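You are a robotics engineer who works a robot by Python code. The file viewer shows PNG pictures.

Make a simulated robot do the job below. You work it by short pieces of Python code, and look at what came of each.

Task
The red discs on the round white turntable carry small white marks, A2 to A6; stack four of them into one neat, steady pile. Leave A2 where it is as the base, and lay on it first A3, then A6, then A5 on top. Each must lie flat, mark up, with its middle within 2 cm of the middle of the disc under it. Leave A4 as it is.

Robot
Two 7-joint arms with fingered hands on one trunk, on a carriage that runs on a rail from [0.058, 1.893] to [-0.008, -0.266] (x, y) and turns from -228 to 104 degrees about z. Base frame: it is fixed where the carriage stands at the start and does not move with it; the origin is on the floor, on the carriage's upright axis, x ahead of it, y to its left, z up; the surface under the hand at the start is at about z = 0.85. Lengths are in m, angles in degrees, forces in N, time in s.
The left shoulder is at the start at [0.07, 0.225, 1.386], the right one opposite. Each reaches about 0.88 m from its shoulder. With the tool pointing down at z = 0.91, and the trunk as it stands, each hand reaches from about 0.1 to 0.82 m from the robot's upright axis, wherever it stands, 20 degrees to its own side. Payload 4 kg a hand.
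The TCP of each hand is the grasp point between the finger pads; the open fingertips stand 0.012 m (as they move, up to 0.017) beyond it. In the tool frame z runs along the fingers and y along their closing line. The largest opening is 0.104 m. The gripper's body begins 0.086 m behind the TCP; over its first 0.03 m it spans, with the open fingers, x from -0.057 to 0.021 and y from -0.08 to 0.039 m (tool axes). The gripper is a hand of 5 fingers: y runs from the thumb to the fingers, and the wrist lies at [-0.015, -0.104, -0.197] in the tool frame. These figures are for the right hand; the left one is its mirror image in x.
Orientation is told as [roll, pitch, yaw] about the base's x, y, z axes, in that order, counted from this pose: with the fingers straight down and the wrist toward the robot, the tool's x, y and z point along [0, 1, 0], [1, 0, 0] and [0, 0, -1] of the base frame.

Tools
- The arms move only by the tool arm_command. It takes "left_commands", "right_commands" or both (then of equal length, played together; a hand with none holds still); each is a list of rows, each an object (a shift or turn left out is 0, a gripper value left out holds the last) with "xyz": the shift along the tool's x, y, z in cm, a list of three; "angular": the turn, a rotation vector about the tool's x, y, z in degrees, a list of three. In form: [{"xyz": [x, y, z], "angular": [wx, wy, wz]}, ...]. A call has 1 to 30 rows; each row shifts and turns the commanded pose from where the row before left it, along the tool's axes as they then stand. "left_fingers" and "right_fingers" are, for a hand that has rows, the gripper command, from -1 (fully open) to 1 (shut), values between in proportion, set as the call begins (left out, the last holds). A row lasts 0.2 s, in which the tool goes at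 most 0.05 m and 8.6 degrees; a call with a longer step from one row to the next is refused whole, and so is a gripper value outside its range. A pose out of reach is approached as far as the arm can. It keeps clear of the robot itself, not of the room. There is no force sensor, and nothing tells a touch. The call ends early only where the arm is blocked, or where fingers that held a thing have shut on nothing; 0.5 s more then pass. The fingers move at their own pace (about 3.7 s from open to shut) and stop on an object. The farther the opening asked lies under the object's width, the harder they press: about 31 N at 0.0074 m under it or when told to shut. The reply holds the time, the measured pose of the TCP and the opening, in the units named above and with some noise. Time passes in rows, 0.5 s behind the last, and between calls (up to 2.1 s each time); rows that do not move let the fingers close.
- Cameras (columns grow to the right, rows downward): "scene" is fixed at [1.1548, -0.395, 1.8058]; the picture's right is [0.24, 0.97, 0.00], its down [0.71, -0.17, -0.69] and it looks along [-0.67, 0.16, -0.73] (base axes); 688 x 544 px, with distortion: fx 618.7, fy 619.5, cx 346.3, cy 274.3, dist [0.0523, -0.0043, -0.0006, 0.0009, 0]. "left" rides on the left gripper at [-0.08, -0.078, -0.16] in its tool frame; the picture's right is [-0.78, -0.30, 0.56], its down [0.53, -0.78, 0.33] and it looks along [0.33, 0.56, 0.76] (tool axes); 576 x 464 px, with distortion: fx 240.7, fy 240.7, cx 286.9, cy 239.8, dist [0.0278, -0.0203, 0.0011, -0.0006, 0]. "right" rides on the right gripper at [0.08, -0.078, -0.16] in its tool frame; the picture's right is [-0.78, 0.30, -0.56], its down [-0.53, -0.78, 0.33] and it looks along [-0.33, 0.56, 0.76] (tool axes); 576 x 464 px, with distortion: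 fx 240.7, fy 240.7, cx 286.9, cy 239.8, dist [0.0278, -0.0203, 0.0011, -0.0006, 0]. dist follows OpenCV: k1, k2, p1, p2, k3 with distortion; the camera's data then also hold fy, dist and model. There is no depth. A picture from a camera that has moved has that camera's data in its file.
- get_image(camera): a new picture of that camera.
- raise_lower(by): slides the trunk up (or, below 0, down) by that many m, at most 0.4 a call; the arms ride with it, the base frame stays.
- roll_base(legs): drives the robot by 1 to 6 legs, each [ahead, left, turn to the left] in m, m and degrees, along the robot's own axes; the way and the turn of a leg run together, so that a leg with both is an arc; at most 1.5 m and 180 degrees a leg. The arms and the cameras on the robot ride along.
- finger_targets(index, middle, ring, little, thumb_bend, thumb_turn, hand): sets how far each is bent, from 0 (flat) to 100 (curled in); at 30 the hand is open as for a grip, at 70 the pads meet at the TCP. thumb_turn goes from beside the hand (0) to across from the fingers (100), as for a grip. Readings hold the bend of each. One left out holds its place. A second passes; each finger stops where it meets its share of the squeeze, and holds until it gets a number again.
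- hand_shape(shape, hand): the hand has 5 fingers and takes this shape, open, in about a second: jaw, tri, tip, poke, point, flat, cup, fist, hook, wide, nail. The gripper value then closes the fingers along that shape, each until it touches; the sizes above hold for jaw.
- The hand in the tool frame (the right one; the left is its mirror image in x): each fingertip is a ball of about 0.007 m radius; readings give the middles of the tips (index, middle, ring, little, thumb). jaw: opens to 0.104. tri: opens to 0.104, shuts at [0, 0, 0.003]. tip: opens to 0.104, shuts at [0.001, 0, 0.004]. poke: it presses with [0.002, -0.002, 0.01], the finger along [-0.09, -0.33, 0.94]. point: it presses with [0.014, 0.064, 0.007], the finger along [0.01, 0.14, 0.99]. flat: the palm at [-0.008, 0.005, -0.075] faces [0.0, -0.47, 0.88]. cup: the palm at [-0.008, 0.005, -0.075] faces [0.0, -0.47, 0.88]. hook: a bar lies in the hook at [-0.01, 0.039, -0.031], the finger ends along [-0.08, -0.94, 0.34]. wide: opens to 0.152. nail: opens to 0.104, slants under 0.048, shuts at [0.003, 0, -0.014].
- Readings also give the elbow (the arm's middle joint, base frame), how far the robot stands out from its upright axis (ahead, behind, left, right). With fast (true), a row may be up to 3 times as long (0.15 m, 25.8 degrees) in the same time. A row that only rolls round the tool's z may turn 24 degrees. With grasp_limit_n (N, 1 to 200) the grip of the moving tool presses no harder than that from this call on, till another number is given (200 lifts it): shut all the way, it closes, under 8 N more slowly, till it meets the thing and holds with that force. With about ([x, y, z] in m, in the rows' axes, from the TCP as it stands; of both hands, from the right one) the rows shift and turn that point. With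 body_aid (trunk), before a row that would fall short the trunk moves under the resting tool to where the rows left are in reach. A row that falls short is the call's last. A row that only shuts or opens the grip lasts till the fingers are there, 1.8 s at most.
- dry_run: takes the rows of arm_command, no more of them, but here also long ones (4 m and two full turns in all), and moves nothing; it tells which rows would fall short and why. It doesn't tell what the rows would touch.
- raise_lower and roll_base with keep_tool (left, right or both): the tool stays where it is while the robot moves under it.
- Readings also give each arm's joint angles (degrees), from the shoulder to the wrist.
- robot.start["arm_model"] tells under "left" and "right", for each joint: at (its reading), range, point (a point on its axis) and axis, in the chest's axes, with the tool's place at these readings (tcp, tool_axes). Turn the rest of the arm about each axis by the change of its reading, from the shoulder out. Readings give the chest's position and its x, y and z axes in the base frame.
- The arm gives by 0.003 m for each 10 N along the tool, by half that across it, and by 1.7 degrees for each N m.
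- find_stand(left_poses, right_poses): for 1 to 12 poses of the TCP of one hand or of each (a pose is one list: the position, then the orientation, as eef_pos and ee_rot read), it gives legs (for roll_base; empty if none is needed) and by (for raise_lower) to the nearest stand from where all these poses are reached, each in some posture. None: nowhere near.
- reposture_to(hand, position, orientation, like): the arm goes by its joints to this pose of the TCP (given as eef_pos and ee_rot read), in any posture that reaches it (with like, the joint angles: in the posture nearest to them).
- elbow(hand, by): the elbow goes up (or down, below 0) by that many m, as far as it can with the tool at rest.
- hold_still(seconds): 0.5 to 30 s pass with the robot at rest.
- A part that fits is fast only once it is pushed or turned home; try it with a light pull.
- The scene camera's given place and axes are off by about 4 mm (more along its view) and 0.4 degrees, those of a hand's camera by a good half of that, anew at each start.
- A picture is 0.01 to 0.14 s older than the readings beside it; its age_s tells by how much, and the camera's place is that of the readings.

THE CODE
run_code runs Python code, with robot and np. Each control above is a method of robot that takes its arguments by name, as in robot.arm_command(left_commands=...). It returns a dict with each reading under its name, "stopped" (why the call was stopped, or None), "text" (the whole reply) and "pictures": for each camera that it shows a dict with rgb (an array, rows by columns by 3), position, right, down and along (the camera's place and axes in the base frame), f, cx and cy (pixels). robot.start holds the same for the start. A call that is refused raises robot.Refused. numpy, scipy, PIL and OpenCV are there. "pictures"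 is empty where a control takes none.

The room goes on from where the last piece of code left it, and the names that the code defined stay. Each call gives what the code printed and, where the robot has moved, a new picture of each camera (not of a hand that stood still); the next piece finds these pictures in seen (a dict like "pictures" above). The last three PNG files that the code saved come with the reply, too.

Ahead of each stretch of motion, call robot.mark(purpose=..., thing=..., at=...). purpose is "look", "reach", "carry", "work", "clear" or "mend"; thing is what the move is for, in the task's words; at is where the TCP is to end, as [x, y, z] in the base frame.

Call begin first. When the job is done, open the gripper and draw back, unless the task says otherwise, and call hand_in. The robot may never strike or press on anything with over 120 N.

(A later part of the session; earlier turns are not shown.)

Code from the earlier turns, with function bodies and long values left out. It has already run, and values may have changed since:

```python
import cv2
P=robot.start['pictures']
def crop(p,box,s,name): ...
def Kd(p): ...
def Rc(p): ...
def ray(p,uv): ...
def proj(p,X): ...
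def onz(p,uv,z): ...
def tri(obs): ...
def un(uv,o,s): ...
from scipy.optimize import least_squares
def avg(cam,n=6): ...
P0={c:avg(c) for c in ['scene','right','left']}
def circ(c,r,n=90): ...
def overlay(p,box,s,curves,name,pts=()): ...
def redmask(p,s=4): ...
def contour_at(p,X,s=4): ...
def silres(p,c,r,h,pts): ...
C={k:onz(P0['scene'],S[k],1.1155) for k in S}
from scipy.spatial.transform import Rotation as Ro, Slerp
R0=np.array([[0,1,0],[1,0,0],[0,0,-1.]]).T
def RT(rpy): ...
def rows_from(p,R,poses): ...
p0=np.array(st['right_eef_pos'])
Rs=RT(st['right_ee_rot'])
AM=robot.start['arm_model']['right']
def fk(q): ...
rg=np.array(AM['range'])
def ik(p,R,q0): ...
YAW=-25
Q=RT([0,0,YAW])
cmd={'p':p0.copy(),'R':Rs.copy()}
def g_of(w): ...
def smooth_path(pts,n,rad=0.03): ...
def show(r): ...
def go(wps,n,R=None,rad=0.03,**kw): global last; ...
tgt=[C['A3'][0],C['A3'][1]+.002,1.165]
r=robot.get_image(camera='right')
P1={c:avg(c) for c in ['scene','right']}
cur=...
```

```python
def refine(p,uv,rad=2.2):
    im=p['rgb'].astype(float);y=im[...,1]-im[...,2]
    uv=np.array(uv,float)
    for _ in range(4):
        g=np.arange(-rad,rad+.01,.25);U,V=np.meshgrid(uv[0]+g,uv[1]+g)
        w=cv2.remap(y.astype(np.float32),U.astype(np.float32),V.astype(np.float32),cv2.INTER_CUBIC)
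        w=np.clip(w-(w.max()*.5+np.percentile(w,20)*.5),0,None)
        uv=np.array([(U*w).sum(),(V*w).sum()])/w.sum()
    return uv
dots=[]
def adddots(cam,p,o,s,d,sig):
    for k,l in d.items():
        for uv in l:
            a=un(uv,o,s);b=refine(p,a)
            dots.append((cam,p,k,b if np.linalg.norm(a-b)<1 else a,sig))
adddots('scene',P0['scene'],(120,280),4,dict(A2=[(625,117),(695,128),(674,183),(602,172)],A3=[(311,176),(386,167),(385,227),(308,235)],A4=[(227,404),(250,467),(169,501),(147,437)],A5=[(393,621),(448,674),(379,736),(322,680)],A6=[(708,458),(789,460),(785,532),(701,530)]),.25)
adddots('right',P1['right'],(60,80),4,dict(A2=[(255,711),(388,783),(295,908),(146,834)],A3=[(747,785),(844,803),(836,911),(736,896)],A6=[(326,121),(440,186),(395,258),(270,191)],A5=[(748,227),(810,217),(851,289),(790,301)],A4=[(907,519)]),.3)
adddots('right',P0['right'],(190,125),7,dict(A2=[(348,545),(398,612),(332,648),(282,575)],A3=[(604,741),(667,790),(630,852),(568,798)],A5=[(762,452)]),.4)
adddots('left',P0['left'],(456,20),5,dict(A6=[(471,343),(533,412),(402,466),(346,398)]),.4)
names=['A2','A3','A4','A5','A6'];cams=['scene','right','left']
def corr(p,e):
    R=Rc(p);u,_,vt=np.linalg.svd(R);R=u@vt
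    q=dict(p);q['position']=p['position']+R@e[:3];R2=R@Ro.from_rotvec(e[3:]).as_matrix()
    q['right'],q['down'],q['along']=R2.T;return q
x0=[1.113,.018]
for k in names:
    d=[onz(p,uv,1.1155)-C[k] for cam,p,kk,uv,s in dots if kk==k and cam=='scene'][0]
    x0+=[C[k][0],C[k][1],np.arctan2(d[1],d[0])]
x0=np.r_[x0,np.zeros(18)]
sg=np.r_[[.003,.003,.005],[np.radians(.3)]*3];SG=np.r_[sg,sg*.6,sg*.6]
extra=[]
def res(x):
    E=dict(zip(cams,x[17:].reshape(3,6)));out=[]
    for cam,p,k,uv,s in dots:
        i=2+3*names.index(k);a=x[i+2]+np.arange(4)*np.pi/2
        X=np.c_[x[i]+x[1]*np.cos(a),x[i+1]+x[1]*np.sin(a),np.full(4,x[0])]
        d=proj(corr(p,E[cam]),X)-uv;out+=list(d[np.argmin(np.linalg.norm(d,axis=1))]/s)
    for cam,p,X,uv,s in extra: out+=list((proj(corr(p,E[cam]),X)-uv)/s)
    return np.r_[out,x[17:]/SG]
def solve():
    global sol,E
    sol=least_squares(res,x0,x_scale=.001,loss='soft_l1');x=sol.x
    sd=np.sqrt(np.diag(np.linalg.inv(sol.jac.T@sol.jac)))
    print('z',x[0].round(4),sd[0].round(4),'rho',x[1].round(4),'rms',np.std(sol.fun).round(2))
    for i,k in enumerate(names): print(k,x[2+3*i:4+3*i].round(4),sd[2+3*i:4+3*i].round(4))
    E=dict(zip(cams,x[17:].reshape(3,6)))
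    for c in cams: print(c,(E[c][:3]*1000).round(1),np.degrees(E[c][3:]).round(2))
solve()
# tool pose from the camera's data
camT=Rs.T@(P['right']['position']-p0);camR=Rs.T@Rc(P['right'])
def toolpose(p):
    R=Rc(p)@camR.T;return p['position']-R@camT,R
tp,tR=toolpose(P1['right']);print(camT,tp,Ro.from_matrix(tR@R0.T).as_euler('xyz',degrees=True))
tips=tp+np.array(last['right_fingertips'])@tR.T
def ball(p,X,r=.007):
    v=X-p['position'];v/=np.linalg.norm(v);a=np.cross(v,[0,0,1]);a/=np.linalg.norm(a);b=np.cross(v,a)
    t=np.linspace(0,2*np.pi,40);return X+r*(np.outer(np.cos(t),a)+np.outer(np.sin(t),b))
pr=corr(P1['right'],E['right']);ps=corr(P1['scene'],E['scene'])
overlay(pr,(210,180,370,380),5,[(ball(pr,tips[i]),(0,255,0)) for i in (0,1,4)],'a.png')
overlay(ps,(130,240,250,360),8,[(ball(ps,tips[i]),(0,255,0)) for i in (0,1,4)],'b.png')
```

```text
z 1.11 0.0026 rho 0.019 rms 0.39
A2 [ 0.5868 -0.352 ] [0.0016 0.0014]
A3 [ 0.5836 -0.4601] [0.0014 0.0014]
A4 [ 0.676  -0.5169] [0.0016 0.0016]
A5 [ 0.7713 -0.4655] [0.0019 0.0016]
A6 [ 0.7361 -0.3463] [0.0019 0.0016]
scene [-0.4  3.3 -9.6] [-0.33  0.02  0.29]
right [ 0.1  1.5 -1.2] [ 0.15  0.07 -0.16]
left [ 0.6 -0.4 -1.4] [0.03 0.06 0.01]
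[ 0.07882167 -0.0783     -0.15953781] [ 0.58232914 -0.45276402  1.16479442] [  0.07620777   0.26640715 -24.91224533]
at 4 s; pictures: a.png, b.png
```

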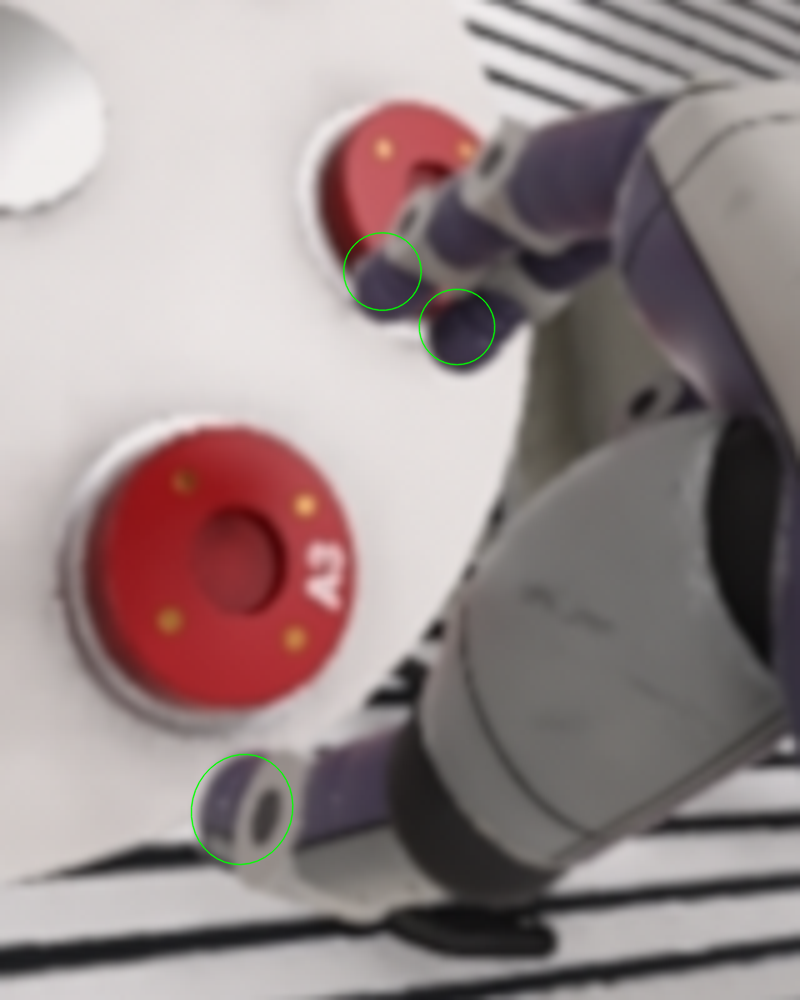

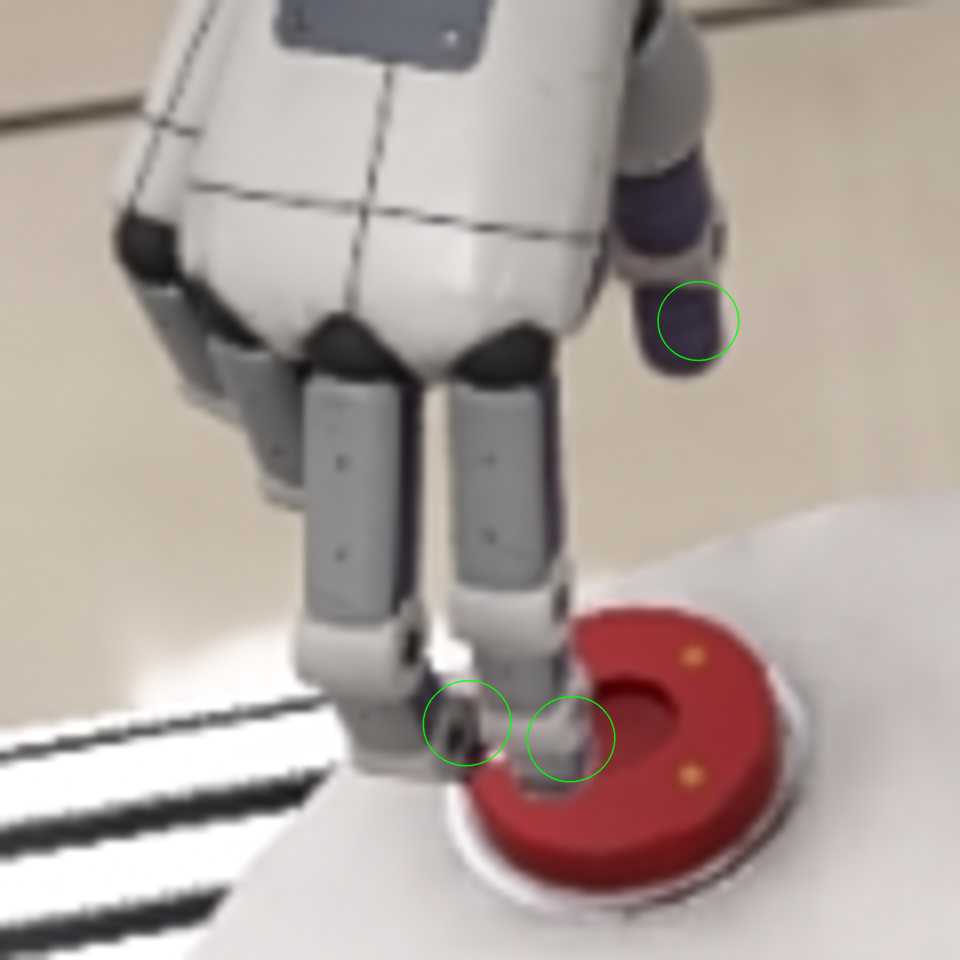

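```python
print(last['text'])
for nm,p in [('start',P['right']),('P0',P0['right']),('seen',seen['right']),('P1',P1['right'])]+[('last',v) for k,v in last['pictures'].items() if k=='right']:
    print(nm,p['position'],p['along'],p['right'],p['age_s'])
for i in range(3):
    r=robot.get_image(camera='right');p=r['pictures']['right'];print(p['position'],p['along'],{k:v for k,v in r.items() if k!='pictures'})
```

```text
time: 4.2
left_eef_pos: [0.6051, -0.0175, 1.3027]
left_ee_rot: [-0.1, 0.0, 0.1]
left_opening: 0.1035
left_shape: jaw
left_bend: [30.0, 30.0, 30.0, 30.0, 30.0, 97.0]
left_fingertips: [[-0.006, 0.058, 0.0036], [0.0102, 0.0602, 0.0039], [0.0272, 0.0598, -0.0002], [0.0428, 0.0572, -0.0191], [0.0003, -0.0588, 0.0018]]
left_joint angles: [105.8, 15.5, -91.3, 88.5, 69.6, -82.8, 74.6]
left_elbow: [0.3909, 0.2936, 1.4757]
right_eef_pos: [0.5808, -0.452, 1.1655]
right_ee_rot: [0.1, 0.3, -25.0]
right_opening: 0.0744
right_shape: tri
right_bend: [41.0, 41.0, 95.0, 96.0, 42.0, 99.0]
right_fingertips: [[0.0095, 0.0449, 0.004], [-0.0087, 0.0446, 0.0044], [-0.0248, -0.007, -0.0546], [-0.037, -0.0076, -0.0614], [0.0001, -0.047, 0.0027]]
right_joint angles: [-42.4, 121.9, 19.8, 99.8, -109.7, 41.5, -107.1]
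right_elbow: [0.2108, -0.5095, 1.5112]
right joints allow a turn about the tool's z of: [100.0, -30.0]
trunk travel left (down, up): [-0.881, 0.059]
robot x, y, heading: [-0.0016, 0.0033, 0.1]
stands out: [0.681, 0.228, 2.117, 0.587]
chest position: [0.0002, -0.0, 1.3866]
chest axes: [[1.0, 0.0, -0.0002], [0.0, 1.0, 0.0], [0.0002, 0.0, 1.0]]
start [ 0.2837 -0.2948  1.536 ] [ 0.5547 -0.3349 -0.7617] [ 0.2956 -0.7765  0.5566] 0.101
P0 [ 0.2837 -0.2948  1.536 ] [ 0.5547 -0.3349 -0.7617] [ 0.2956 -0.7765  0.5566] 0.101
seen [ 0.5451 -0.3488  1.3248] [ 0.3598 -0.5337 -0.7653] [-0.0574 -0.8314  0.5529] 0.104
P1 [ 0.5451 -0.3488  1.3248] [ 0.3598 -0.5337 -0.7653] [-0.0574 -0.8314  0.5529] 0.104
[ 0.5451 -0.3488  1.3248] [ 0.3598 -0.5337 -0.7653] {'stopped': None, 'text': 'taken', 'taken': ''}
[ 0.5451 -0.3488  1.3248] [ 0.3598 -0.5337 -0.7653] {'stopped': None, 'text': 'taken', 'taken': ''}
[ 0.5451 -0.3488  1.3248] [ 0.3598 -0.5337 -0.7653] {'stopped': None, 'text': 'taken', 'taken': ''}
at 4 s; pictures: none, as the robot has not moved
```

```python
camT=np.array([0.0796,-0.0784,-0.1595]);camR=R0.T@Rc(P['right'])
tp,tR=toolpose(P1['right']);print(tp)
tips=tp+np.array(last['right_fingertips'])@tR.T
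extra=[('scene',P1['scene'],tips[4],un((680,336),(130,240),8),.8),('scene',P1['scene'],tips[0],un((552,752),(130,240),8),1.5),
('right',P1['right'],tips[0],un((389,284),(210,180),5),1.5),('right',P1['right'],tips[1],un((463,337),(210,180),5),1.5),('right',P1['right'],tips[4],un((250,810),(210,180),5),1.5)]
solve()
pr=corr(P1['right'],E['right']);ps=corr(P1['scene'],E['scene'])
D={k:np.r_[sol.x[2+3*i:4+3*i],sol.x[0]] for i,k in enumerate(names)}
for k in ['A2','A5','A6']:
  for p in (pr,ps):
    pts=contour_at(p,D[k])
    r=least_squares(lambda x:silres(p,[x[0],x[1],D[k][2]],x[2],x[3],pts),[D[k][0],D[k][1],.028,.012],x_scale=.001)
    print(k,r.x.round(4),np.std(r.fun).round(2))
# turntable height from the empty printed ring
ringS=[un(v,(120,280),4) for v in [(755,358),(848,278),(939,355),(845,433),(780,305),(915,300),(915,405),(780,410)]]
ringR=[un(v,(60,80),4) for v in [(10,213),(100,228),(180,268),(230,320),(246,370),(225,425),(160,467),(70,480),(5,472)]]
def fitc(X):
    r=least_squares(lambda c:np.linalg.norm(X[:,:2]-c[:2],axis=1)-c[2],[*X[:,:2].mean(0),.03],x_scale=.001);return r.x,np.std(r.fun)
for z in np.arange(1.092,1.106,.002):
    c,s=fitc(np.r_[onz(ps,np.array(ringS),z),onz(pr,np.array(ringR),z)]);print(round(z,3),c.round(4),round(s*1000,2))
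```

```text
[ 0.5822089  -0.45325919  1.16469245]
z 1.1129 0.0013 rho 0.019 rms 0.43
A2 [ 0.5868 -0.3497] [0.0007 0.0009]
A3 [ 0.5838 -0.4577] [0.0006 0.0008]
A4 [ 0.6763 -0.5143] [0.0008 0.001 ]
A5 [ 0.7715 -0.4629] [0.0012 0.0009]
A6 [ 0.736  -0.3439] [0.0012 0.001 ]
scene [  0.9   2.3 -10.7] [-0.24  0.07  0.21]
right [-0.7  0.7 -4.3] [ 0.3   0.13 -0.16]
left [-0.1 -0.9 -0.9] [ 0.05  0.01 -0.04]
A2 [ 0.5865 -0.3496  0.0277  0.0071] 0.19
A2 [ 0.5873 -0.3496  0.0276  0.012 ] 0.2
A5 [ 0.7708 -0.4626  0.0268  0.0121] 0.19
A5 [ 0.7718 -0.4627  0.0275  0.0122] 0.15
A6 [ 0.7354 -0.3437  0.0272  0.0119] 0.26
A6 [ 0.7362 -0.3438  0.0275  0.0122] 0.13
1.092 [ 0.6824 -0.2966  0.0324] 3.44
1.094 [ 0.6823 -0.297   0.0322] 2.51
1.096 [ 0.6821 -0.2973  0.0319] 1.59
1.098 [ 0.6819 -0.2977  0.0317] 0.74
1.1 [ 0.6818 -0.298   0.0315] 0.59
1.102 [ 0.6816 -0.2983  0.0314] 1.4
1.104 [ 0.6815 -0.2986  0.0312] 2.32
1.106 [ 0.6814 -0.2989  0.0311] 3.25
at 4 s; pictures: none, as the robot has not moved
```

```python
cmd['p']=np.array([0.5815,-0.4527,1.165])
Q=RT([0,-1.2,YAW])
tgt=[0.5838,-0.4578,1.112]
robot.mark(purpose='reach',thing='disc A3',at=tgt)
r=go([tgt],7,R=Q)
def look(name='a.png',extra_curves=()):
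    p=avg('right',3);s=avg('scene',3)
    tp,tR=toolpose(p);print('tcp from cam',tp.round(4))
    return corr(p,E['right']),corr(s,E['scene']),p,s
pr,ps,p_,s_=look();P2={'right':p_,'scene':s_}
cur=[(circ(D['A3'],.0275),(0,255,0))]
overlay(pr,(190,190,370,380),5,cur,'a.png')
overlay(ps,(150,270,270,390),8,cur,'b.png')
```

```text
aim [ 0.5838 -0.4578  1.112 ]
stopped None t 6.0
eef_pos [0.58, -0.4593, 1.1115]
ee_rot [0.0, -1.2, -25.0]
opening 0.0744
bend [41.0, 41.0, 95.0, 96.0, 42.0, 99.0]
fingertips [[0.0095, 0.0449, 0.004], [-0.0087, 0.0446, 0.0044], [-0.0248, -0.007, -0.0546], [-0.037, -0.0076, -0.0614], [0.0001, -0.047, 0.0027]]
joint angles [-51.5, 121.1, 21.7, 98.6, -121.5, 37.8, -97.5]
tips base [[0.6248, -0.4697, 1.1084], [0.6168, -0.4861, 1.108], [0.5621, -0.4783, 1.1659], [0.5563, -0.4891, 1.1727], [0.5375, -0.4394, 1.1078]]
tcp from cam [ 0.582  -0.4587  1.112 ]
at 6 s; pictures: scene, right, a.png, b.png
```

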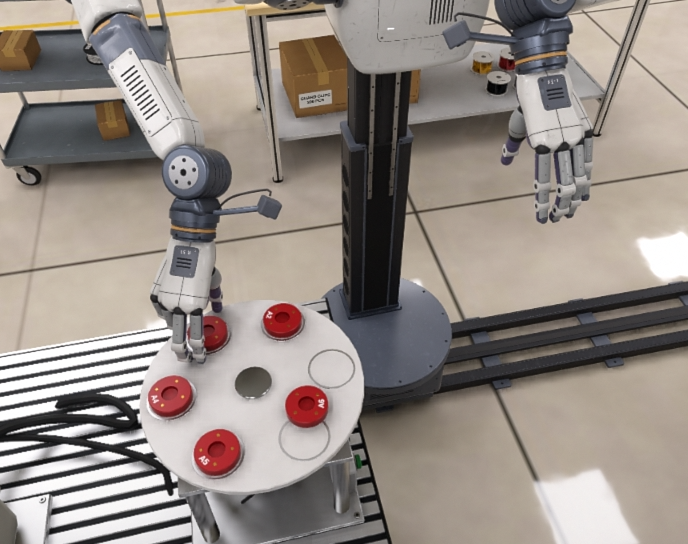

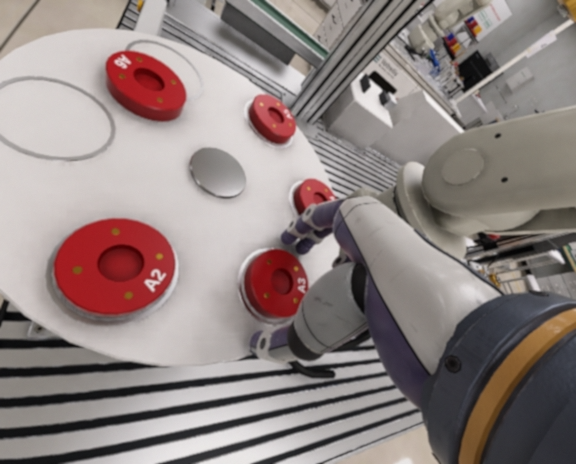

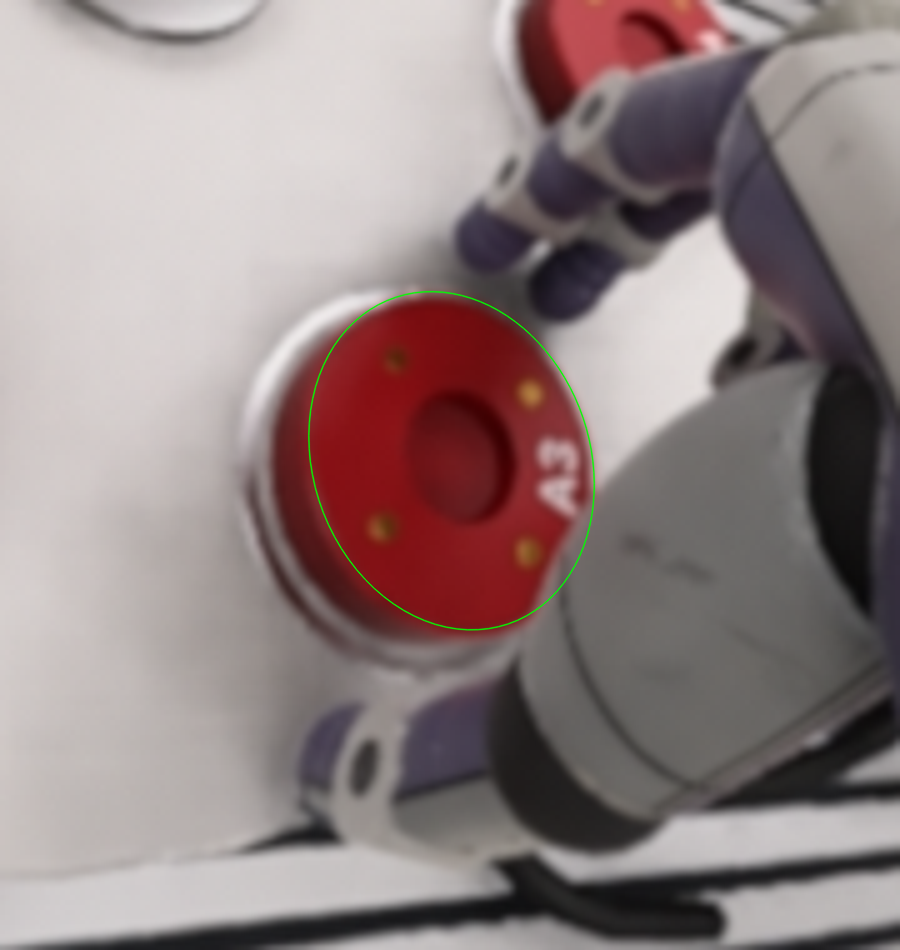

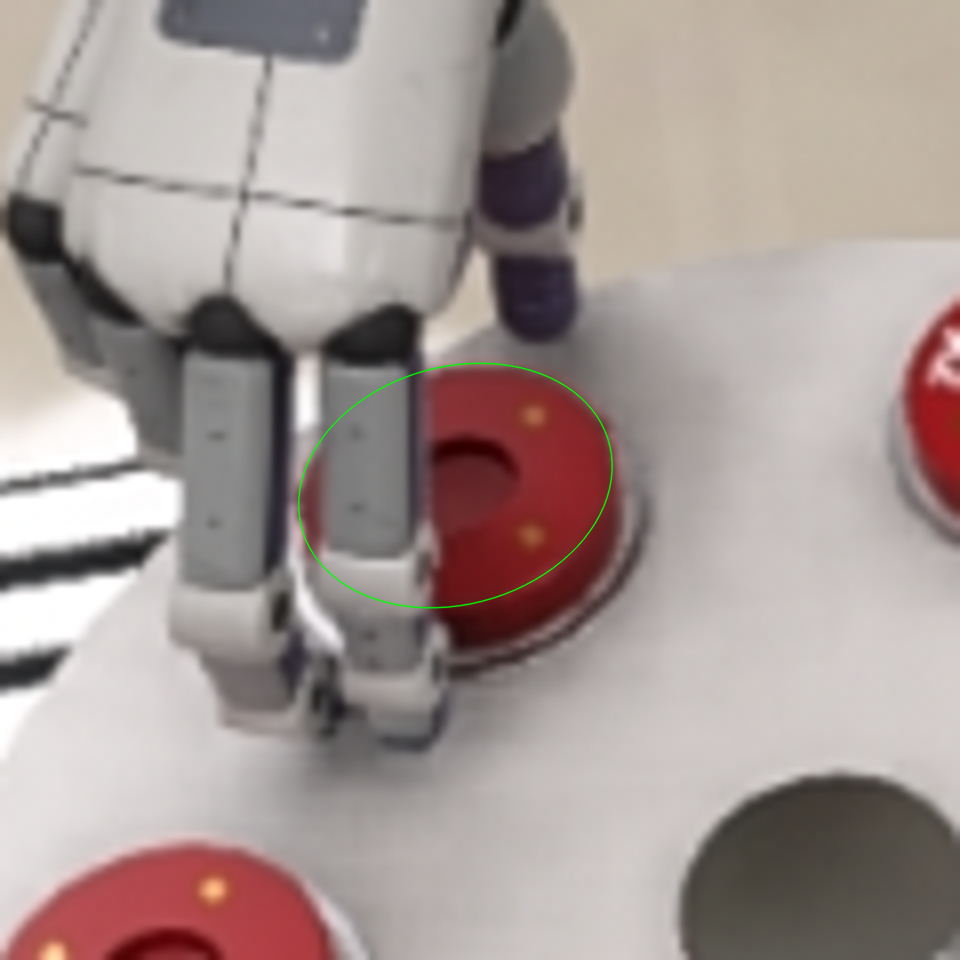

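```python
def autodots(cam,p,keys,sig,rad=3):
    x=sol.x;q=corr(p,E[cam])
    for k in keys:
        i=2+3*names.index(k);a=x[i+2]+np.arange(4)*np.pi/2
        X=np.c_[x[i]+x[1]*np.cos(a),x[i+1]+x[1]*np.sin(a),np.full(4,x[0])]
        for uv in proj(q,X):
            b=refine(p,uv,rad);print(k,(b-uv).round(1),end=' ');dots.append((cam,p,k,b,sig))
        print()
autodots('right',P2['right'],['A2','A3','A5','A6'],.3)
tp,tR=toolpose(P2['right']);tips2=tp+np.array(last['right_fingertips'])@tR.T
extra+=[('scene',P2['scene'],tips2[4],un((538,302),(150,270),8),.8)]
x0=sol.x.copy();solve()
D={k:np.r_[sol.x[2+3*i:4+3*i],sol.x[0]] for i,k in enumerate(names)}
print('A3 top in tool',(tR.T@(D['A3']-tp)).round(4))
```

```text
A2 [-1.1  1.3] A2 [-0.7  0.8] A2 [-1.   0.9] A2 [-1.5  1.2] 
A3 [-0.   0.9] A3 [0.2 0.5] A3 [0.1 0.9] A3 [-0.6  1.2] 
A5 [ 0.3 -0.3] A5 [ 0.4 -0.2] A5 [ 0.2 -0.6] A5 [ 0.3 -0.4] 
A6 [-0.7 -0.1] A6 [-0.5 -0.4] A6 [-0.5 -0.2] A6 [-1.1 -0.4] 
z 1.1116 0.0011 rho 0.019 rms 0.7
A2 [ 0.5859 -0.3505] [0.0008 0.0008]
A3 [ 0.5829 -0.4584] [0.0007 0.0007]
A4 [ 0.6753 -0.515 ] [0.0008 0.0008]
A5 [ 0.7703 -0.4636] [0.0009 0.0009]
A6 [ 0.735  -0.3446] [0.001  0.0009]
scene [ 0.6  2.5 -8.5] [-0.26  0.03  0.23]
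right [-0.3  1.3 -2.5] [ 0.16 -0.01 -0.21]
left [ 0.4 -0.1 -1.2] [0.03 0.05 0.02]
A3 top in tool [0.0006 0.0007 0.0004]
at 6 s; pictures: none, as the robot has not moved
```

```python
cmd['p']=np.array([0.581,-0.4591,1.112])
Z={'xyz':[0,0,0],'angular':[0,0,0]}
r=robot.arm_command(right_commands=[Z],right_fingers=1,grasp_limit_n=10);last=r;show(r)
pr,ps,p_,s_=look()
cur=[(circ(D['A3'],.0275),(0,255,0))]
overlay(pr,(190,190,370,380),5,cur,'a.png')
overlay(ps,(150,270,270,390),8,cur,'b.png')
```

```text
stopped None t 8.1
eef_pos [0.5806, -0.4586, 1.1119]
ee_rot [-0.1, -1.1, -25.0]
opening 0.0473
bend [53.0, 54.0, 99.0, 100.0, 51.0, 100.0]
fingertips [[0.0094, 0.03, 0.0044], [-0.0087, 0.0279, 0.0043], [-0.0266, -0.0076, -0.0608], [-0.0366, -0.009, -0.0671], [-0.0004, -0.0349, 0.003]]
joint angles [-51.4, 121.1, 21.6, 98.6, -121.1, 37.8, -97.8]
tips base [[0.6118, -0.4628, 1.1081], [0.6023, -0.4783, 1.1082], [0.5615, -0.4789, 1.1726], [0.5559, -0.4873, 1.1789], [0.5489, -0.4442, 1.1082]]
tcp from cam [ 0.5821 -0.4602  1.1133]
at 8 s; pictures: scene, right, a.png, b.png
```

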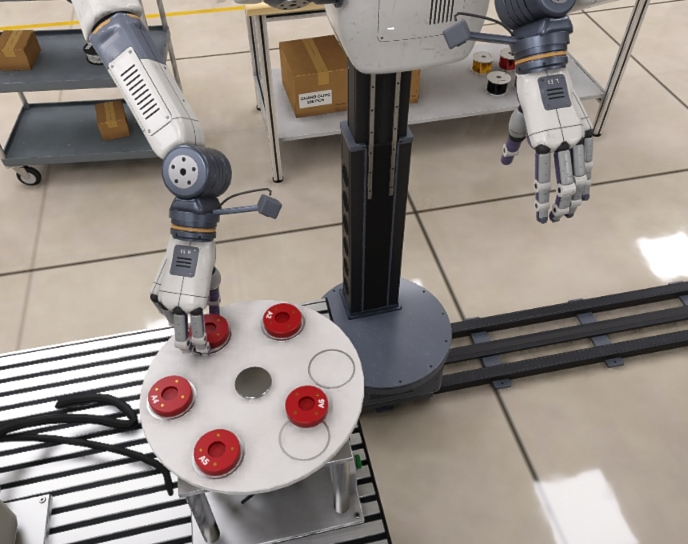

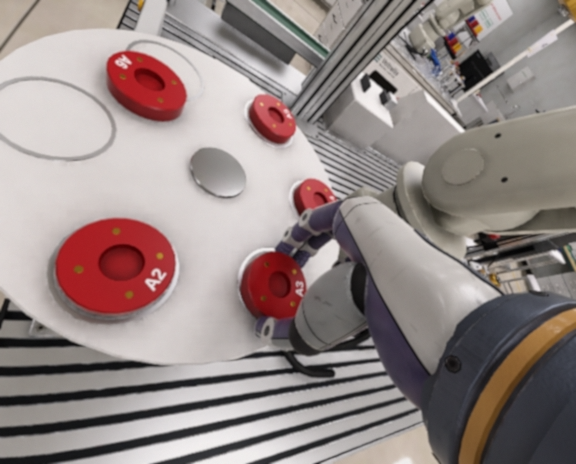

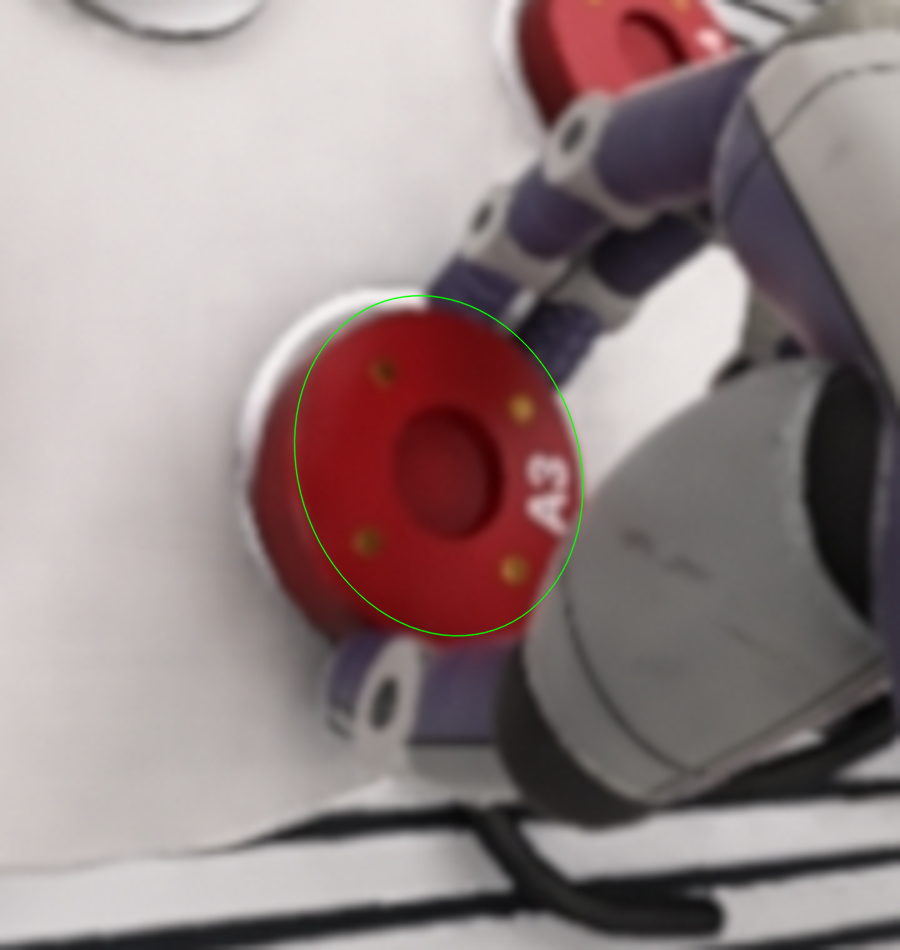

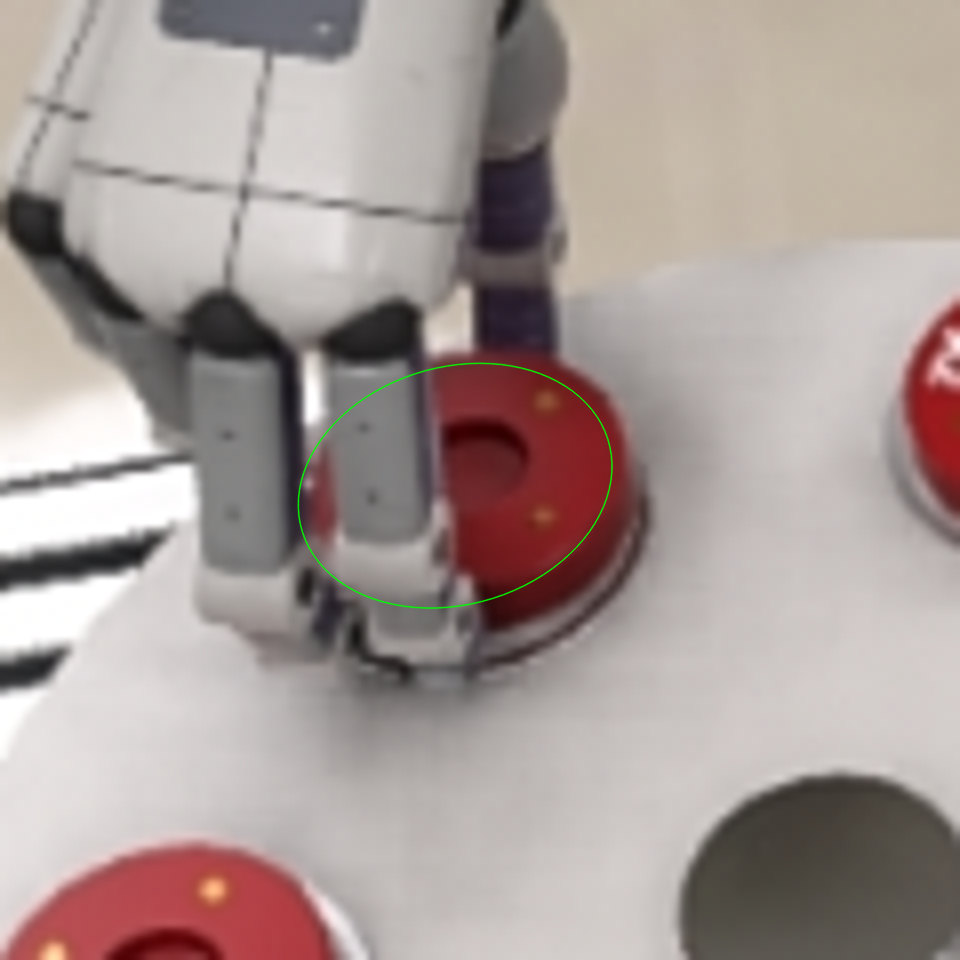

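```python
Pg={'right':p_,'scene':s_}
tgt=[float(D['A2'][0]),float(D['A2'][1]-.001),1.137]
robot.mark(purpose='carry',thing='disc A3',at=[tgt[0],tgt[1],1.124])
c=cmd['p']
r=go([[c[0],c[1],1.155],[tgt[0],tgt[1],1.155],tgt],13,rad=.025)
pr,ps,p_,s_=look()
overlay(pr,(190,190,370,380),5,[(circ(D['A2'],.0275),(0,255,0))],'a.png')
overlay(ps,(220,240,340,360),8,[(circ(D['A2'],.0275),(0,255,0))],'b.png')
```

```text
aim [ 0.5859 -0.3515  1.137 ]
stopped None t 11.3
eef_pos [0.587, -0.3512, 1.1362]
ee_rot [-0.1, -1.2, -25.0]
opening 0.0466
bend [52.0, 54.0, 100.0, 100.0, 52.0, 100.0]
fingertips [[0.0094, 0.03, 0.0044], [-0.0087, 0.0279, 0.0043], [-0.0245, -0.0037, -0.0653], [-0.0365, -0.0048, -0.0715], [0.0009, -0.0344, 0.0029]]
joint angles [-52.8, 132.0, 28.3, 106.7, -121.5, 47.6, -83.2]
tips base [[0.6182, -0.3554, 1.1324], [0.6087, -0.3709, 1.1325], [0.5721, -0.3712, 1.2015], [0.5659, -0.3815, 1.2076], [0.5563, -0.3359, 1.1326]]
tcp from cam [ 0.5875 -0.3497  1.1375]
at 11 s; pictures: scene, right, a.png, b.png
```

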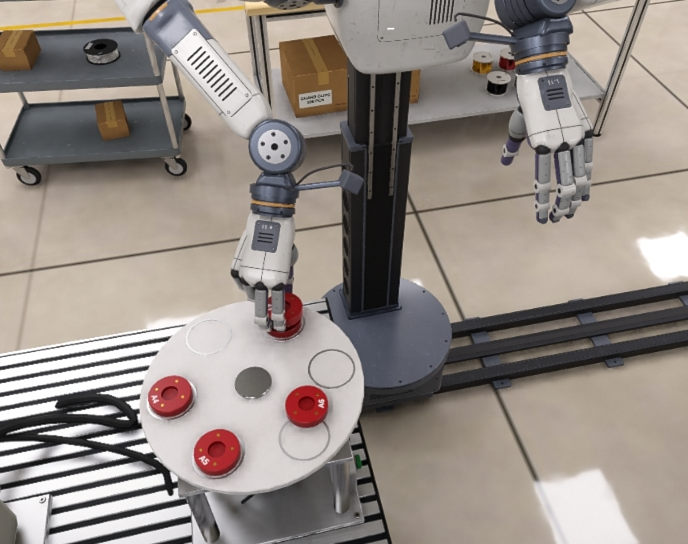

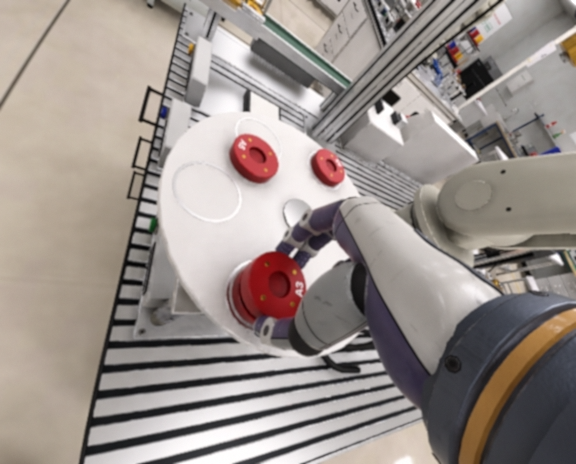

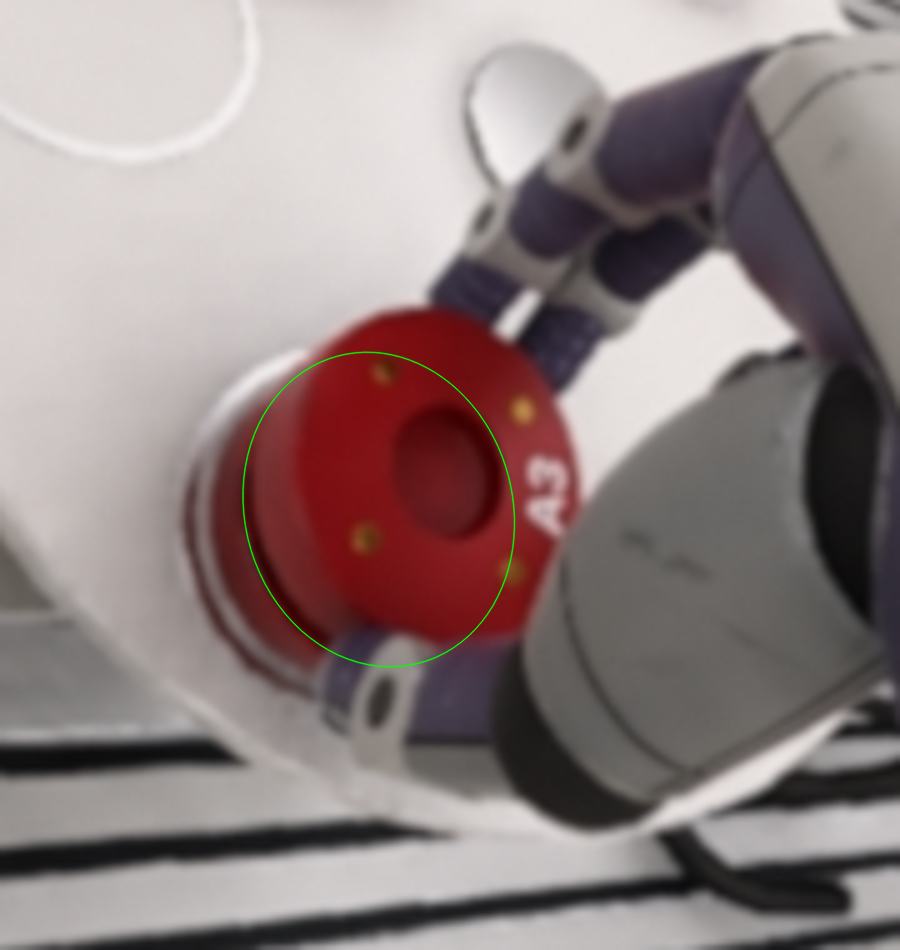

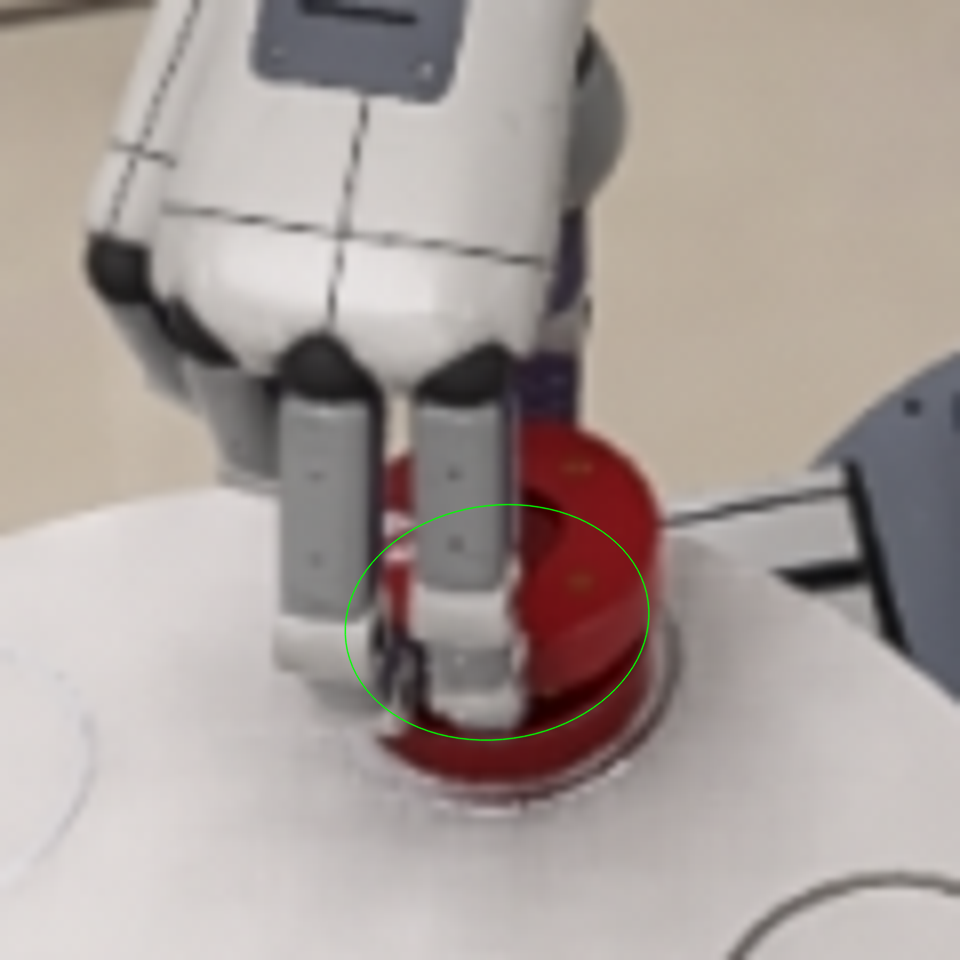

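```python
def discpose(obs,c0):
    # obs: list of (camera, uv, sigma) of gold dots; returns top centre, normal
    d=onz(obs[0][0],obs[0][1],c0[2])-c0
    def f(x):
        R=Ro.from_rotvec([x[3],x[4],0]).as_matrix();a=x[5]+np.arange(4)*np.pi/2
        X=x[:3]+.019*np.c_[np.cos(a),np.sin(a),np.zeros(4)]@R.T;out=[]
        for p,uv,s in obs:
            e=proj(p,X)-uv;out+=list(e[np.argmin(np.linalg.norm(e,axis=1))]/s)
        return out
    r=least_squares(f,[*c0,0,0,np.arctan2(d[1],d[0])],x_scale=[.001]*3+[.02]*3)
    print('centre',r.x[:3].round(4),'tilt x,y',np.degrees(r.x[3:5]).round(1),'rms',np.std(r.fun).round(2));return r.x
oR=[(pr,refine(pr,un(v,(190,190),5),3),.3) for v in [(384,372),(523,410),(512,570),(366,538)]]
oS=[(ps,refine(ps,un(v,(220,240),8)),1) for v in [(576,467),(581,582)]]
x=discpose(oR,np.array([.586,-.35,1.137]));discpose(oR+oS,x[:3])
tp,tR=toolpose(p_);print('in tool',(tR.T@(x[:3]-tp)).round(4),'offset base',(x[:3]-tp).round(4))
q=corr(P2['right'],E['right'])
x=discpose([(q,uv,.3) for c,p,k,uv,s in dots if p is P2['right'] and k=='A3'],D['A3'])
tp,tR=toolpose(P2['right']);print('before closing, in tool',(tR.T@(x[:3]-tp)).round(4))
```

```text
centre [ 0.586  -0.3477  1.1356] tilt x,y [-2.  -1.1] rms 0.21
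centre [ 0.5859 -0.3474  1.1361] tilt x,y [-1.7 -0.9] rms 0.22
in tool [ 0.0012 -0.0022  0.0018] offset base [-0.0015  0.002  -0.0018]
centre [ 0.5828 -0.4587  1.1112] tilt x,y [-1.1 -1.6] rms 0.29
before closing, in tool [0.0004 0.0007 0.0008]
at 11 s; pictures: none, as the robot has not moved
```

```python
tgt=[0.586,-0.3533,1.124]
robot.mark(purpose='carry',thing='disc A3',at=tgt)
r=go([tgt],5)
robot.mark(purpose='clear',thing='disc A3',at=tgt)
r=robot.arm_command(right_commands=[Z],right_fingers=g_of(.076));last=r;show(r)
pr,ps,p_,s_=look()
cur=[(circ(D['A2']+[0,0,.012],.0275),(0,255,0))]
overlay(pr,(190,190,370,380),5,cur,'a.png')
overlay(ps,(220,240,340,360),8,cur,'b.png')
poses=[]
for k in ['A6','A2','A5','A2']:
    c=D[k];poses+=[([c[0],c[1],1.18],Q),([c[0],c[1],1.112],Q),([c[0],c[1],1.18],Q)]
print(robot.dry_run(right_commands=rows_from(cmd['p'],cmd['R'],poses))['text'])
```

```text
aim [ 0.586  -0.3533  1.124 ]
stopped None t 12.6
eef_pos [0.5858, -0.3522, 1.1262]
ee_rot [0.0, -1.2, -25.0]
opening 0.0468
bend [52.0, 54.0, 100.0, 100.0, 52.0, 100.0]
fingertips [[0.0094, 0.03, 0.0044], [-0.0087, 0.0279, 0.0043], [-0.0245, -0.0037, -0.0653], [-0.0365, -0.0048, -0.0715], [-0.0002, -0.0343, 0.0032]]
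joint angles [-54.5, 131.9, 28.0, 106.3, -123.5, 46.8, -81.6]
tips base [[0.617, -0.3564, 1.1224], [0.6075, -0.3719, 1.1225], [0.5709, -0.3723, 1.1914], [0.5647, -0.3826, 1.1976], [0.5547, -0.3379, 1.1223]]
stopped None t 14.2
eef_pos [0.5862, -0.3545, 1.1229]
ee_rot [-0.1, -1.2, -25.0]
opening 0.0761
bend [40.0, 41.0, 96.0, 96.0, 41.0, 99.0]
fingertips [[0.0095, 0.0449, 0.0038], [-0.0078, 0.0452, 0.0041], [-0.0253, -0.0078, -0.0562], [-0.0379, -0.0075, -0.0625], [0.0008, -0.0455, 0.003]]
joint angles [-54.7, 132.0, 28.0, 106.4, -123.9, 46.9, -81.3]
tips base [[0.631, -0.3649, 1.12], [0.6239, -0.3807, 1.1198], [0.5674, -0.3735, 1.179], [0.5622, -0.385, 1.1853], [0.5454, -0.3346, 1.1189]]
tcp from cam [ 0.5869 -0.3528  1.1238]
right hand would fall short: row 2, 3, 7, 8, 9 (row 2: joint 1, 2 at its end (1 is at the shoulder); short by 0.067 m and 0.0 degrees; another posture of the arm reaches the last pose; with body_aid the robot looks for a place from which the rows are in reach)
right fingertips at the last pose, as now bent (base frame): [[0.63, -0.361, 1.176], [0.623, -0.377, 1.176], [0.567, -0.37, 1.235], [0.562, -0.38, 1.241], [0.544, -0.331, 1.175]]
at 14 s; pictures: scene, right, a.png, b.png
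```

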